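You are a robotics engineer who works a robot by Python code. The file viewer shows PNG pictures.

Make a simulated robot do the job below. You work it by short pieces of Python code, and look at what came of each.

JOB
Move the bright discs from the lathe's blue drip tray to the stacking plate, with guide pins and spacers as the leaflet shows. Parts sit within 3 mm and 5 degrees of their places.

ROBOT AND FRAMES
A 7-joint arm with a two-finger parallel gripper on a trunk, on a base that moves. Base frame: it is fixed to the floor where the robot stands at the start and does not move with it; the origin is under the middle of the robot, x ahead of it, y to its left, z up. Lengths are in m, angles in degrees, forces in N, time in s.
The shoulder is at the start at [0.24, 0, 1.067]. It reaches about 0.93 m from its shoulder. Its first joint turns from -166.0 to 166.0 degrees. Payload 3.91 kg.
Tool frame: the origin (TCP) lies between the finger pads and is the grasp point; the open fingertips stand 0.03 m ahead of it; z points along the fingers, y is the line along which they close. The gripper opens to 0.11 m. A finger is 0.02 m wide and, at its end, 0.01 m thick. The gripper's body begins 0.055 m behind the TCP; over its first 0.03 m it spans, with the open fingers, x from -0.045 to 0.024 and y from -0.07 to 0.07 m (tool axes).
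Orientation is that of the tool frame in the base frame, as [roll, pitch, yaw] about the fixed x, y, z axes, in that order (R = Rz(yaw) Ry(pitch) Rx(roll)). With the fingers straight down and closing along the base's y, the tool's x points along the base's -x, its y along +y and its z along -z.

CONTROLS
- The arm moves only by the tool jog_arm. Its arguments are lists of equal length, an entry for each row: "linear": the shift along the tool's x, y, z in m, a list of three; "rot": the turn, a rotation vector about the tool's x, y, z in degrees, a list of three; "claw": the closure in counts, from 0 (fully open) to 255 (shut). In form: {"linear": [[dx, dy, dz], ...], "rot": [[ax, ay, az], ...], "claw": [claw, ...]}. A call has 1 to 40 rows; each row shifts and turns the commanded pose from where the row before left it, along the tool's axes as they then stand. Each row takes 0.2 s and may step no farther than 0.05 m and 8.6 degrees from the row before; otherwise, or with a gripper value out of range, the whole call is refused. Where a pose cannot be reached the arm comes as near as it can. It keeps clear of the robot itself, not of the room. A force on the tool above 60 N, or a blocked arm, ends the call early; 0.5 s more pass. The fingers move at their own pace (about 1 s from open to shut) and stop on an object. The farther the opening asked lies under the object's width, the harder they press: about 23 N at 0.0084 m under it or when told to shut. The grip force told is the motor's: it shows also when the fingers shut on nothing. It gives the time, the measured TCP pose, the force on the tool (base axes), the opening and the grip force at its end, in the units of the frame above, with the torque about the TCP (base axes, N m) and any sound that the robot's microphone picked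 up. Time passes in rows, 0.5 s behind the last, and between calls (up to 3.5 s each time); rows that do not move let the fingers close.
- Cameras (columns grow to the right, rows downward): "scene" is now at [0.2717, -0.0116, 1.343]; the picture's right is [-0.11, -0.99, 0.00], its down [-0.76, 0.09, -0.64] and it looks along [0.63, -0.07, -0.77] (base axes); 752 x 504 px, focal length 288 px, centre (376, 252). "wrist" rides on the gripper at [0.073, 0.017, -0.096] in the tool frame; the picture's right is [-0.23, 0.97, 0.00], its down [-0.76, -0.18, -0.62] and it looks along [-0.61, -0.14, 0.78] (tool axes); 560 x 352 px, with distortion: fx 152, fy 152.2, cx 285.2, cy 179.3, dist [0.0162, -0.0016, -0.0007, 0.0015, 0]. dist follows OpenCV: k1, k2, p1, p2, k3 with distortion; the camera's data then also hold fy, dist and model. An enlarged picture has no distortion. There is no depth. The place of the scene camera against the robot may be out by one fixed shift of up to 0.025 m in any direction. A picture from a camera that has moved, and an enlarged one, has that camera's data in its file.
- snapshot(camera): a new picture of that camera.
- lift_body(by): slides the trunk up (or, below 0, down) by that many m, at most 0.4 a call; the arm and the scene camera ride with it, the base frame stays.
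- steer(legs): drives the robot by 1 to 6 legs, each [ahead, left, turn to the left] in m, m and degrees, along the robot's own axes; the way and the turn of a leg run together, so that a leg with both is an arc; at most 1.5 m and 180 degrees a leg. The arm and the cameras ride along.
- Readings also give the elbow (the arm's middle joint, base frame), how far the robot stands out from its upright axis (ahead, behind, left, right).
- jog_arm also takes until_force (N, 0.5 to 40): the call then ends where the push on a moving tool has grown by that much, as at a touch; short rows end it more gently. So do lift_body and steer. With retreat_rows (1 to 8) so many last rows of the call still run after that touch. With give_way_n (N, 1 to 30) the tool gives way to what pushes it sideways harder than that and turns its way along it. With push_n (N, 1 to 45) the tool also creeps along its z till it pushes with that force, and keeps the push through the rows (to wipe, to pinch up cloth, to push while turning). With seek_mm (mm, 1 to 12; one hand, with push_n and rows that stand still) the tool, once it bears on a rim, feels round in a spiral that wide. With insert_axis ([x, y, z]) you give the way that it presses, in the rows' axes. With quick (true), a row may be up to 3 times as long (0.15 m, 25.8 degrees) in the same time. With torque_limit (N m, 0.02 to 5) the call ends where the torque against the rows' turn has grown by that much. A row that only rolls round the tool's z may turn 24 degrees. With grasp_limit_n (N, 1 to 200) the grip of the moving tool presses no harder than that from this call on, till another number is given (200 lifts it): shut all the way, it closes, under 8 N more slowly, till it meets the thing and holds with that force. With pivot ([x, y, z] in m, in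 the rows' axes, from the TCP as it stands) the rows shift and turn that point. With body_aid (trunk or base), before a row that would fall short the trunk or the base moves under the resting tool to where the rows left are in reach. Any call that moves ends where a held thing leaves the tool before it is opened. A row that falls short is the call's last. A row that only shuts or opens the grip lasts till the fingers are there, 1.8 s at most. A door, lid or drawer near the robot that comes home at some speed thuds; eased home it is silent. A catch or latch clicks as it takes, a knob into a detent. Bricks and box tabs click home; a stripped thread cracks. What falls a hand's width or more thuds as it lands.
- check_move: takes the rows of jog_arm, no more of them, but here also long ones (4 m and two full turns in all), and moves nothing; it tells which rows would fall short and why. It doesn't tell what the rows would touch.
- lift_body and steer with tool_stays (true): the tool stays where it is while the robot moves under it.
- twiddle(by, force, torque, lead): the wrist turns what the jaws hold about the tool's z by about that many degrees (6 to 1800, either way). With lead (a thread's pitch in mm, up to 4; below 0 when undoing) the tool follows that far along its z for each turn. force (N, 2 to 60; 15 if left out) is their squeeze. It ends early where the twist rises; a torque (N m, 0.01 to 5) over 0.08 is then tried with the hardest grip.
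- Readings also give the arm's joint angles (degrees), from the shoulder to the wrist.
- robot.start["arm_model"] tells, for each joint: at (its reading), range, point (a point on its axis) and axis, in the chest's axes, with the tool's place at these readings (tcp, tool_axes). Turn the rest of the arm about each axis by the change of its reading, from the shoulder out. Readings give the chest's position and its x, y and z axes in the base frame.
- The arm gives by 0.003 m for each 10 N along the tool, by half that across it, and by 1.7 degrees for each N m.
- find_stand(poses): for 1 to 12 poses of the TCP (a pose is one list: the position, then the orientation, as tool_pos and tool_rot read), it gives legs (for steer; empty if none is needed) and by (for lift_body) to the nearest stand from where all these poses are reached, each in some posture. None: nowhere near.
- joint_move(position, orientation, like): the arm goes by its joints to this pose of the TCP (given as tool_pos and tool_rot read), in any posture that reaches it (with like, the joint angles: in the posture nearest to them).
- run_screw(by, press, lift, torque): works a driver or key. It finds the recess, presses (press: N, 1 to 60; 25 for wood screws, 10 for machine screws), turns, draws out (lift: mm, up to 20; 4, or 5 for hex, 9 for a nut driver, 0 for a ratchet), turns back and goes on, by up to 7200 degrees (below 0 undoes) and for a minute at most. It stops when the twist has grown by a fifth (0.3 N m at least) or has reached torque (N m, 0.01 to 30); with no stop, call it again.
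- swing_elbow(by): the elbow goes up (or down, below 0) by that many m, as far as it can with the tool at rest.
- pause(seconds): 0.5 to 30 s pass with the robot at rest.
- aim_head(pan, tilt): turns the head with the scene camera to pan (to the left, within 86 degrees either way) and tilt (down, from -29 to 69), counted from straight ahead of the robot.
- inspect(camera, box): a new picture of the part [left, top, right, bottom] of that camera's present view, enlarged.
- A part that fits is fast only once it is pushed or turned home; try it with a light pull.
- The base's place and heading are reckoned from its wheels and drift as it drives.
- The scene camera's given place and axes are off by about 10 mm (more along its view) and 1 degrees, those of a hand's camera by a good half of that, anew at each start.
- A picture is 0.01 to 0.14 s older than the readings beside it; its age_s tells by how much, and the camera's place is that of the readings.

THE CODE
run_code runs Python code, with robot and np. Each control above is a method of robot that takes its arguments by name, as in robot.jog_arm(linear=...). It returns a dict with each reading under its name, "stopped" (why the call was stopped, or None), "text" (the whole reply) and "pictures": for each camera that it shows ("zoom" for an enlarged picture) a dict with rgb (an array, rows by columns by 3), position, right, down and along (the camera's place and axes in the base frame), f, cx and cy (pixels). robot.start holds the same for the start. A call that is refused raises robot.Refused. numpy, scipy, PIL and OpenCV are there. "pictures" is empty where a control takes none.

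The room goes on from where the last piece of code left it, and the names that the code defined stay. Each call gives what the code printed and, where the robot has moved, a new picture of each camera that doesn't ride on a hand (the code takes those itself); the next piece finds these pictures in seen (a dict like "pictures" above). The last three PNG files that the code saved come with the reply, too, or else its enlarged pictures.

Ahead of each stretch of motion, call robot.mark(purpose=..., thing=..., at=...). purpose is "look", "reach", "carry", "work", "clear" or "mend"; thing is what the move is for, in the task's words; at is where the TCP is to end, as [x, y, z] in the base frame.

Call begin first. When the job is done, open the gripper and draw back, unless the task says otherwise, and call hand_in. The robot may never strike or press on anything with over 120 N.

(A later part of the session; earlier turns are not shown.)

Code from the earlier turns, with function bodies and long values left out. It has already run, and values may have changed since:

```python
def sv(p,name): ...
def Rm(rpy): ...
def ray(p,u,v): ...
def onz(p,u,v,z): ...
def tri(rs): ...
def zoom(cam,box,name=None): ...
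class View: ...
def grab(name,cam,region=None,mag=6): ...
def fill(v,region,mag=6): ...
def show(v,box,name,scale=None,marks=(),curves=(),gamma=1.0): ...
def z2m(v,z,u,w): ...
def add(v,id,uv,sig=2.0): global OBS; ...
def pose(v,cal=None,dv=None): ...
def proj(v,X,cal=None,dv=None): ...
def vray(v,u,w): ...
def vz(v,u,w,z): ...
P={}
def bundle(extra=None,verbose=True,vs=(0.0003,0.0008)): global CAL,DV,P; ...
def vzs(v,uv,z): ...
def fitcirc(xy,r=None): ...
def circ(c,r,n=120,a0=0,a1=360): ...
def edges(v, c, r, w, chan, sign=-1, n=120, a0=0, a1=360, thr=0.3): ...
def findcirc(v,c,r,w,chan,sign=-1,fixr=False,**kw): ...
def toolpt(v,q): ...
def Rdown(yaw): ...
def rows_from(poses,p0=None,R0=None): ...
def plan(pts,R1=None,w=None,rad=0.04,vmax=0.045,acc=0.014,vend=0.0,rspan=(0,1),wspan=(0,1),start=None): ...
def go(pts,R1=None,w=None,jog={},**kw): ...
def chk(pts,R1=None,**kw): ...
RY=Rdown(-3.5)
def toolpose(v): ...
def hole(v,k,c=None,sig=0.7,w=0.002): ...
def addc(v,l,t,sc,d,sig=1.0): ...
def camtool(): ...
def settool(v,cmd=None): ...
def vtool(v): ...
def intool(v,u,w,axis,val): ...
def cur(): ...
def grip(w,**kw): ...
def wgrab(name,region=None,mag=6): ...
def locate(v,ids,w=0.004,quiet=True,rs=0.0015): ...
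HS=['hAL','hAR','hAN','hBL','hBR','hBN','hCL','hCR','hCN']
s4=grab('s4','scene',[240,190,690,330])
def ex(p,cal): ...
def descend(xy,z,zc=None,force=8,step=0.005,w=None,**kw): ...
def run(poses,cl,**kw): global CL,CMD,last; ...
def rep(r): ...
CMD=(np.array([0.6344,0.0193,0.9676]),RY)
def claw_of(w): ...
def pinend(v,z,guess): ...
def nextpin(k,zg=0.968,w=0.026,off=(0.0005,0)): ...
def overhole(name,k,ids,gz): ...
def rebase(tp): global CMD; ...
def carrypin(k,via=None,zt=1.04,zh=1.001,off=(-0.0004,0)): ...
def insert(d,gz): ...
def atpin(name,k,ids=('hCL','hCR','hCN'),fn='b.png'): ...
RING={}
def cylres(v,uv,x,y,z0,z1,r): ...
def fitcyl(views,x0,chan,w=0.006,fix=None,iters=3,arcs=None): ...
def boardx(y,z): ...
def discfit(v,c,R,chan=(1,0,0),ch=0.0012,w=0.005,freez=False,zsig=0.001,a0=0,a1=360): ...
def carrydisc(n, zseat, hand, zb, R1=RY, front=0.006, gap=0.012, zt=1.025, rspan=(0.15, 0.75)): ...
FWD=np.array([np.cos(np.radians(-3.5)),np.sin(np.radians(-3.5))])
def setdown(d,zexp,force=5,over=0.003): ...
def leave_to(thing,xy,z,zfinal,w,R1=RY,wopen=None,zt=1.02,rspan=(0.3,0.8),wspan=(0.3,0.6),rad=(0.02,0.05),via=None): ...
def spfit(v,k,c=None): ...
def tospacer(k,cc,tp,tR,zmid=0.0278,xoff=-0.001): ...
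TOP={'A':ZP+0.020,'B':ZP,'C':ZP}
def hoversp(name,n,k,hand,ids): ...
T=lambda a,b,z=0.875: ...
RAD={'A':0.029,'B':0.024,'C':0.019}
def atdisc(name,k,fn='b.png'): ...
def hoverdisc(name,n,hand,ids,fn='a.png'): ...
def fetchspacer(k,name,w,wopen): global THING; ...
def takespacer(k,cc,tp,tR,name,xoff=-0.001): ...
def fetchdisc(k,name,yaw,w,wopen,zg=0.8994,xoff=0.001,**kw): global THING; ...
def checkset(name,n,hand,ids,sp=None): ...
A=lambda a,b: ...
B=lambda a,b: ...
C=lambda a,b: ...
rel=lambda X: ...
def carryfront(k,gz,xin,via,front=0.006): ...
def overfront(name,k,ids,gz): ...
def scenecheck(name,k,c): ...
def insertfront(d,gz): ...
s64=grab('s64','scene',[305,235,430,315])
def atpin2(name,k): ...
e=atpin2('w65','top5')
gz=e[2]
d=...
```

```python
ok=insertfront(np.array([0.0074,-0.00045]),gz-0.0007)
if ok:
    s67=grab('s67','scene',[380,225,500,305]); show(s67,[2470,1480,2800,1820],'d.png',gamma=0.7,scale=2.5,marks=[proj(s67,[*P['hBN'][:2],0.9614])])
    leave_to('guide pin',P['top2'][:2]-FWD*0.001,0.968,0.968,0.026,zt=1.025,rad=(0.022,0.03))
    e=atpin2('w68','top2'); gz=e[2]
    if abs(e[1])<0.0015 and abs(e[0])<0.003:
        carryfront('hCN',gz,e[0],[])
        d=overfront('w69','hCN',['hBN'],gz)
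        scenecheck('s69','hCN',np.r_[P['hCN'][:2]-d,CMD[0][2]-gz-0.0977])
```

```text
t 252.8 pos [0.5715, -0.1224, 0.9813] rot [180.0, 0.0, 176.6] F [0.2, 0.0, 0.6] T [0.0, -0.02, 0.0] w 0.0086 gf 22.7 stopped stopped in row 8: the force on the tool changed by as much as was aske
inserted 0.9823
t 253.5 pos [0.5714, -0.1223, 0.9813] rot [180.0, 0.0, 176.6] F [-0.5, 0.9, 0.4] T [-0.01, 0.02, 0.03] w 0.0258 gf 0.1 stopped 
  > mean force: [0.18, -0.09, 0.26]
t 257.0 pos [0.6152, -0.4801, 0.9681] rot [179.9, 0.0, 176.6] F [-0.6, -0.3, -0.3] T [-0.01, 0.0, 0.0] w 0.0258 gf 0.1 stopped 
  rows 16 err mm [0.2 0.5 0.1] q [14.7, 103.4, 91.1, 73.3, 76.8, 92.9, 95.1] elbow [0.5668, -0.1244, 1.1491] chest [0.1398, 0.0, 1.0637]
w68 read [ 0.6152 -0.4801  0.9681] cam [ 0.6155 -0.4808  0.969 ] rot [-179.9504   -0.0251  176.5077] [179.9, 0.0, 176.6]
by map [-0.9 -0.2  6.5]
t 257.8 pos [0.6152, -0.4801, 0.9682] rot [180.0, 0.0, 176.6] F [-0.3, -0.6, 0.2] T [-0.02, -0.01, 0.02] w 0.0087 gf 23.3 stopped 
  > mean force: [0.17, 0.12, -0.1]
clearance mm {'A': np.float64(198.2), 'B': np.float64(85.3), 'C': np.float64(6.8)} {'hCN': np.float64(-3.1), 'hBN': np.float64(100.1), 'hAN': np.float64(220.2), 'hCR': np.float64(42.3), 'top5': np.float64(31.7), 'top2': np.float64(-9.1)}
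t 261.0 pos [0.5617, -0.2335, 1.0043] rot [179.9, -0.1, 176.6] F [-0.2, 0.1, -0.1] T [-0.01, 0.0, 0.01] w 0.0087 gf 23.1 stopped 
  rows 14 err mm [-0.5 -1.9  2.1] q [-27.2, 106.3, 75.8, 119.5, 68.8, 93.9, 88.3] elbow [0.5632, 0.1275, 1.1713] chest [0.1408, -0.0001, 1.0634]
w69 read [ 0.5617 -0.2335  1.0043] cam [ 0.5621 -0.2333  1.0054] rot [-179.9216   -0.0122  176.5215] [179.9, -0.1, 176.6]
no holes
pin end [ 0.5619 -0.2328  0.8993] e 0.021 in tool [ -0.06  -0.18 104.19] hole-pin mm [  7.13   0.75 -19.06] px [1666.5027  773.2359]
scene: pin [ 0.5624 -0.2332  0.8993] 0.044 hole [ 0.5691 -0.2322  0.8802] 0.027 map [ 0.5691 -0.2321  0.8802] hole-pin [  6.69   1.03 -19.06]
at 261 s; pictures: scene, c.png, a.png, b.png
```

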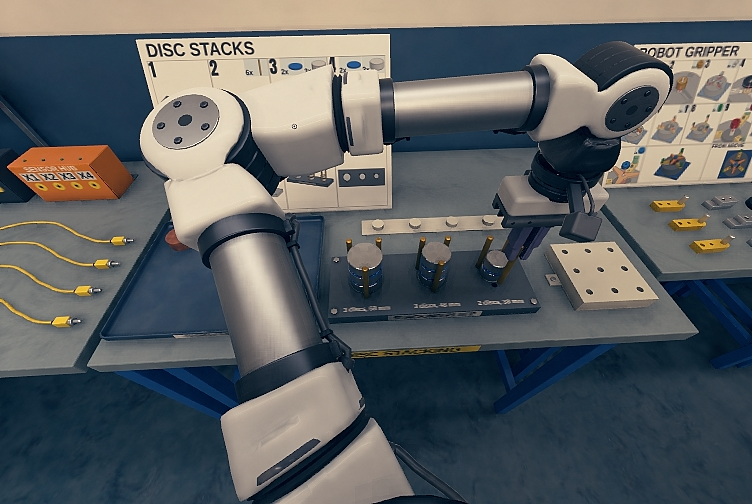

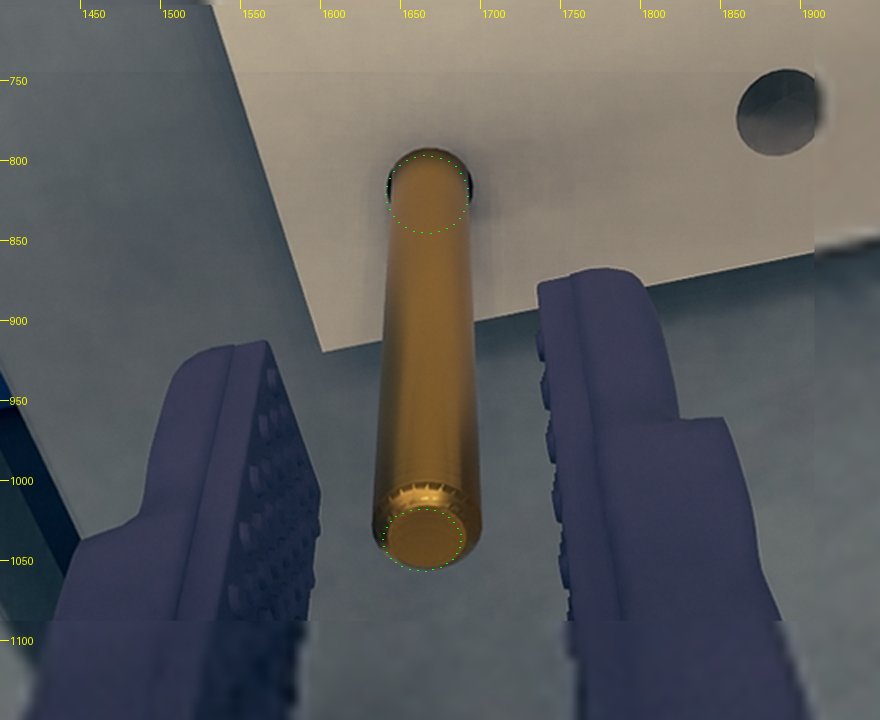

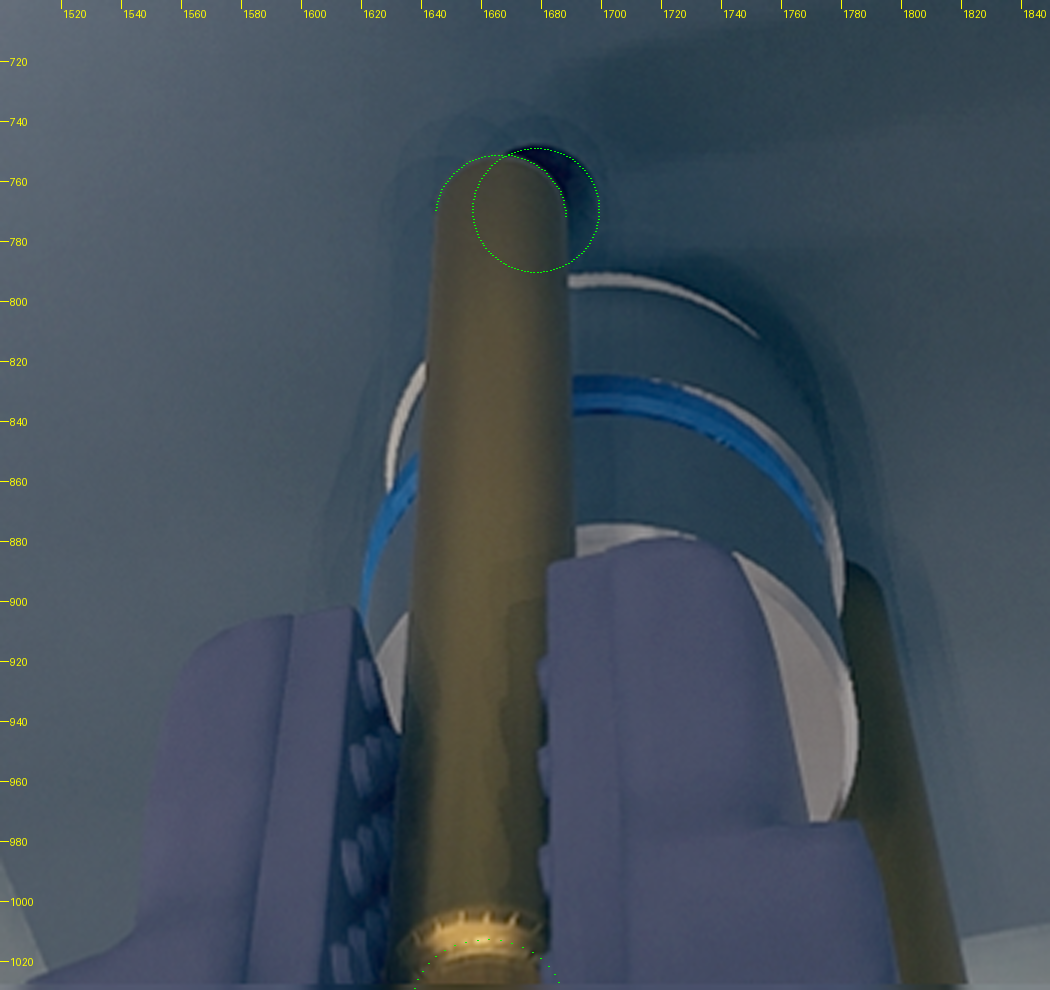

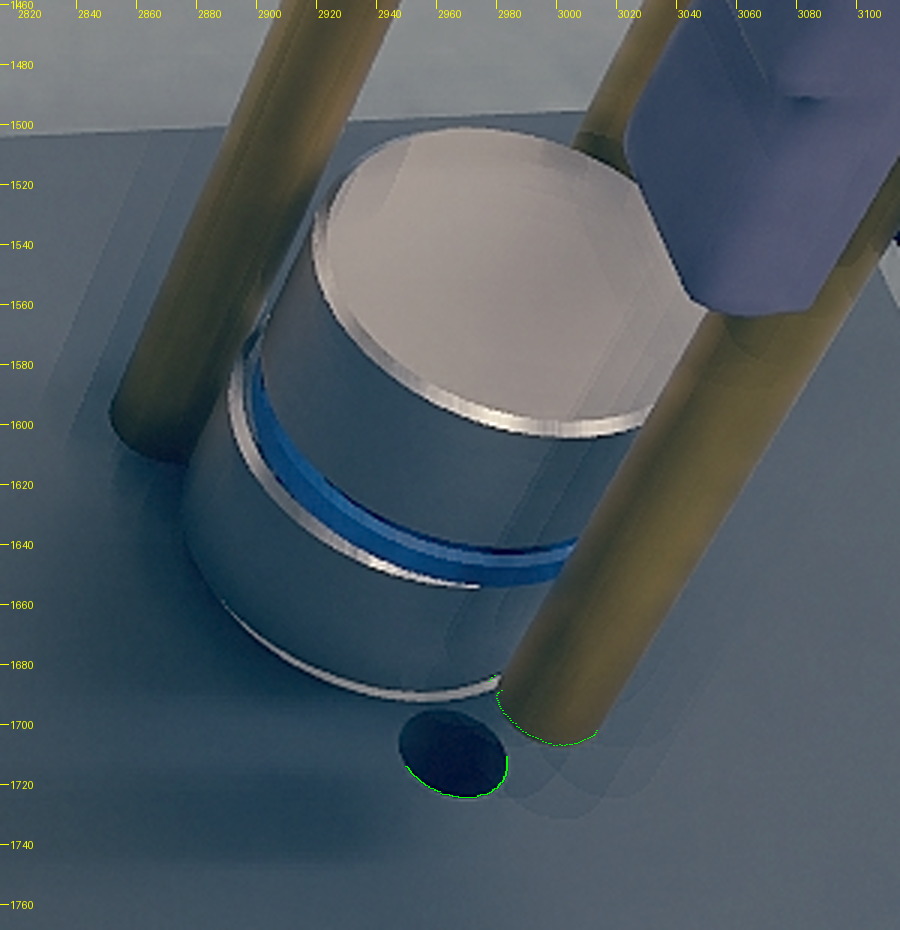

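```python
ok=insertfront(np.array([0.0069,0.0010]),gz-0.0003)
if ok:
    tgt=[CMD[0][0]-0.01,CMD[0][1],1.10]
    robot.mark(purpose='clear',thing='guide pin',at=tgt)
    grip(0.028)
    go([[CMD[0][0],CMD[0][1],1.03],tgt],RY,w=0.110,wspan=(0.4,0.9),rad=0.02)
    s70=grab('s70','scene',[315,200,560,325]); show(s70,[1920,1200,3320,1950],'a.png',gamma=0.8)
    w70=wgrab('w70',[215,95,440,205]); show(w70,[1300,550,2700,1250],'b.png',gamma=0.8)
```

```text
t 263.3 pos [0.5682, -0.2315, 0.9688] rot [180.0, 0.0, 176.6] F [0.1, -0.8, 1.0] T [0.02, -0.02, -0.01] w 0.0087 gf 23.6 stopped stopped in row 8: the force on the tool changed by as much as was aske
inserted 0.9676
t 264.1 pos [0.5682, -0.2315, 0.9688] rot [180.0, 0.0, 176.6] F [1.0, -1.1, 0.8] T [-0.03, 0.02, -0.03] w 0.028 gf 0.0 stopped 
  > mean force: [0.04, 0.02, -0.05]
t 265.9 pos [0.5595, -0.2301, 1.0971] rot [179.8, -0.1, 176.7] F [-0.1, 0.1, -0.2] T [-0.01, 0.03, -0.02] w 0.1095 gf 0.1 stopped 
  rows 7 err mm [ 0.8  1.5 -2.9] q [-26.7, 112.4, 66.4, 111.8, 59.9, 101.9, 90.3] elbow [0.5462, 0.115, 1.2161] chest [0.1408, -0.0001, 1.0633]
w70 read [ 0.5595 -0.2301  1.0971] cam [ 0.5597 -0.2316  1.1005] rot [179.8674  -0.0728 176.4539] [179.8, -0.1, 176.7]
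at 266 s; pictures: scene, a.png, b.png
```

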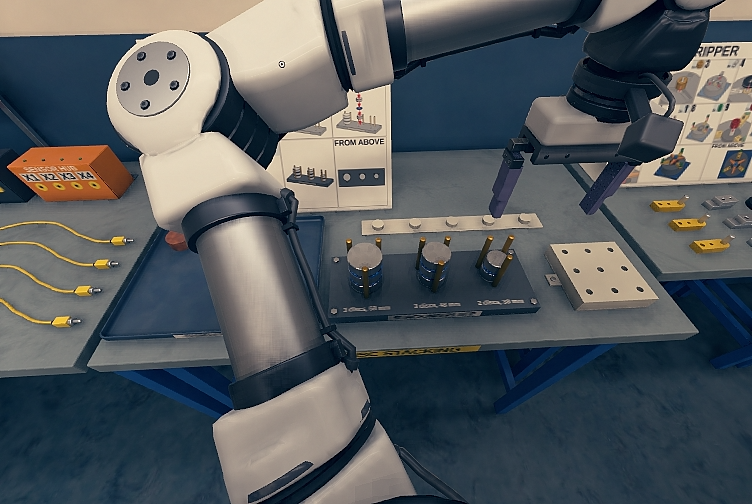

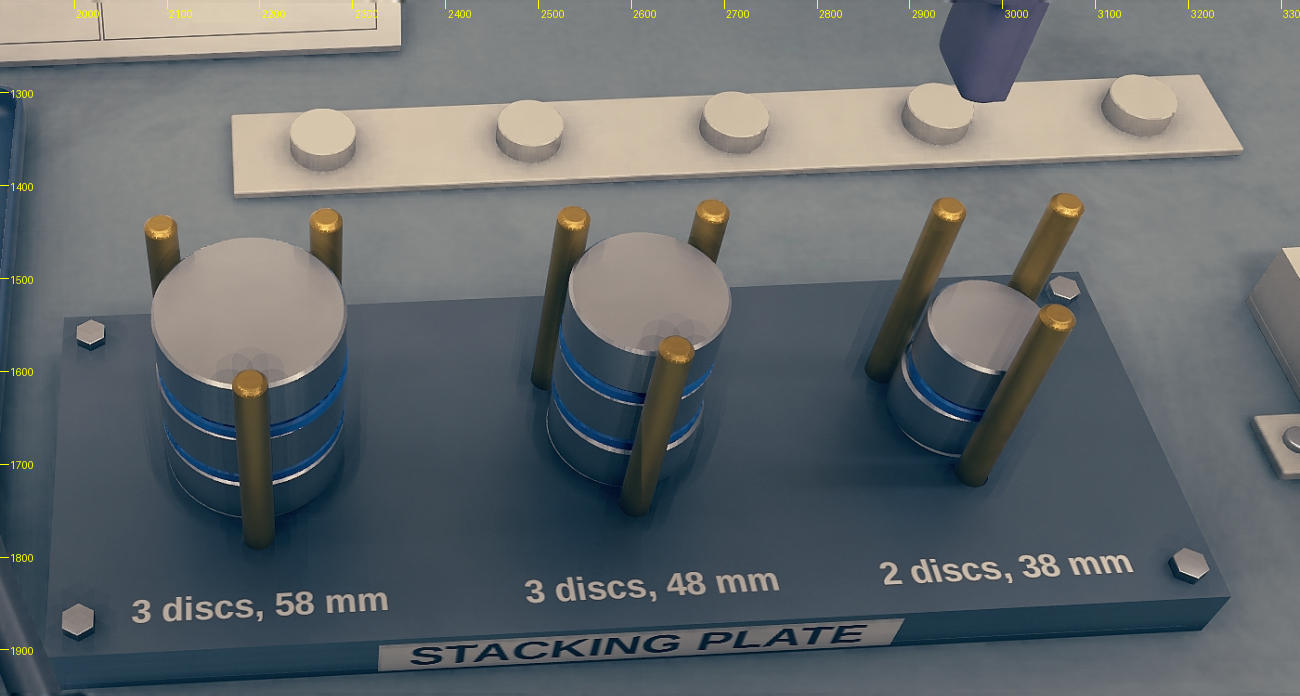

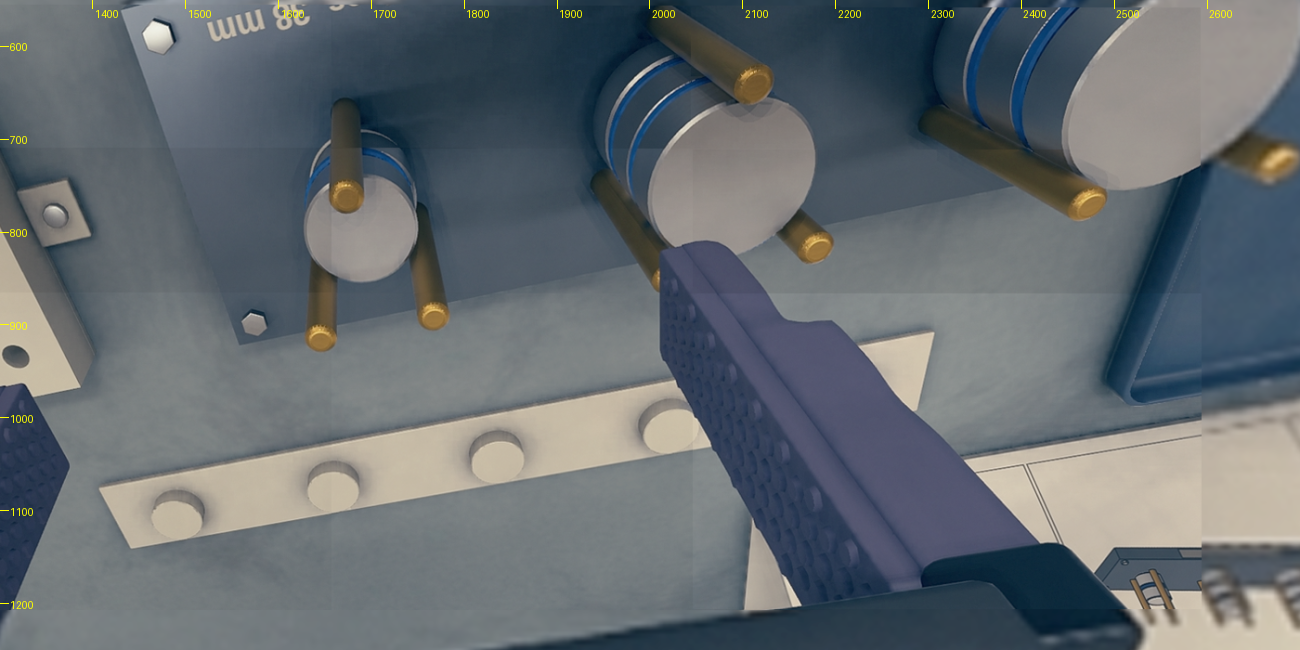

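```python
sc=1400/1300
tops={'hAL':(161,224),'hAR':(326,217),'hAN':(250,379),'hBL':(573,215),'hBR':(713,208),'hBN':(676,345),'hCL':(949,206),'hCR':(1067,202),'hCN':(1058,314)}
for k,(a,b) in tops.items():
    X=vz(s70,1920+a*sc,1200+b*sc,0.9614); print(k,'top off mm',((X-P[k])[:2]*1000).round(1))
for k,(a,b) in {'hCN':(346,198),'hCL':(433,317),'hCR':(320,339),'hBN':(755,85),'hBL':(816,247),'hAR':(1089,204)}.items():
    X,e=tri([vray(s70,1920+tops[k][0]*sc,1200+tops[k][1]*sc),vray(w70,1300+a*sc,550+b*sc)]); print(k,'z',X[2].round(4))
for n in 'ABC':
    cc,e,uv=discfit(s70,[*RING[n][:2],TOP[n]-0.0012],RAD[n]); print(n,cc,((cc-RING[n])*1000).round(1),round(e*1000,3))
show(s70,[1980,1380,3150,1830],'a.png',gamma=0.7,curves=[proj(s70,circ([*P[k][:2],0.9614],0.0035,n=24)) for k in HS]+[proj(s70,circ([*RING[n][:2],TOP[n]-0.0012],RAD[n])) for n in 'ABC'])
```

```text
hAL top off mm [ 0.4 -0.2]
hAR top off mm [ 0.3 -0.3]
hAN top off mm [ 0.7 -0.5]
hBL top off mm [0.3 0.1]
hBR top off mm [ 0.7 -0.1]
hBN top off mm [0.7 0.2]
hCL top off mm [0.9 0.5]
hCR top off mm [ 0.4 -0.2]
hCN top off mm [0.4 0. ]
hCN z 0.9609
hCL z 0.9606
hCR z 0.9602
hBN z 0.9621
hBL z 0.9615
hAR z 0.9623
A [ 0.6085 -0.0046  0.949 ] [ 0.3 -0.6 68.8] 0.048
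B [ 0.6012 -0.1235  0.949 ] [ 0.5  0.2 68.8] 0.061
C [ 0.5939 -0.2336  0.9252] [ 0.1  0.1 45. ] 0.069
at 266 s; pictures: a.png
```

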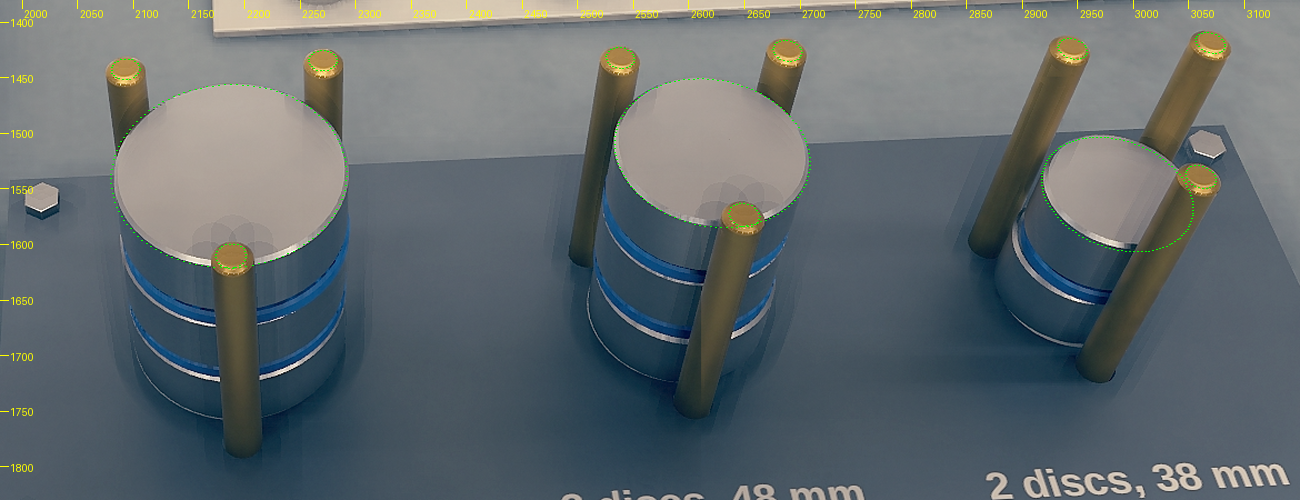

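Request:
hand_in()

```text
Handed in.
```

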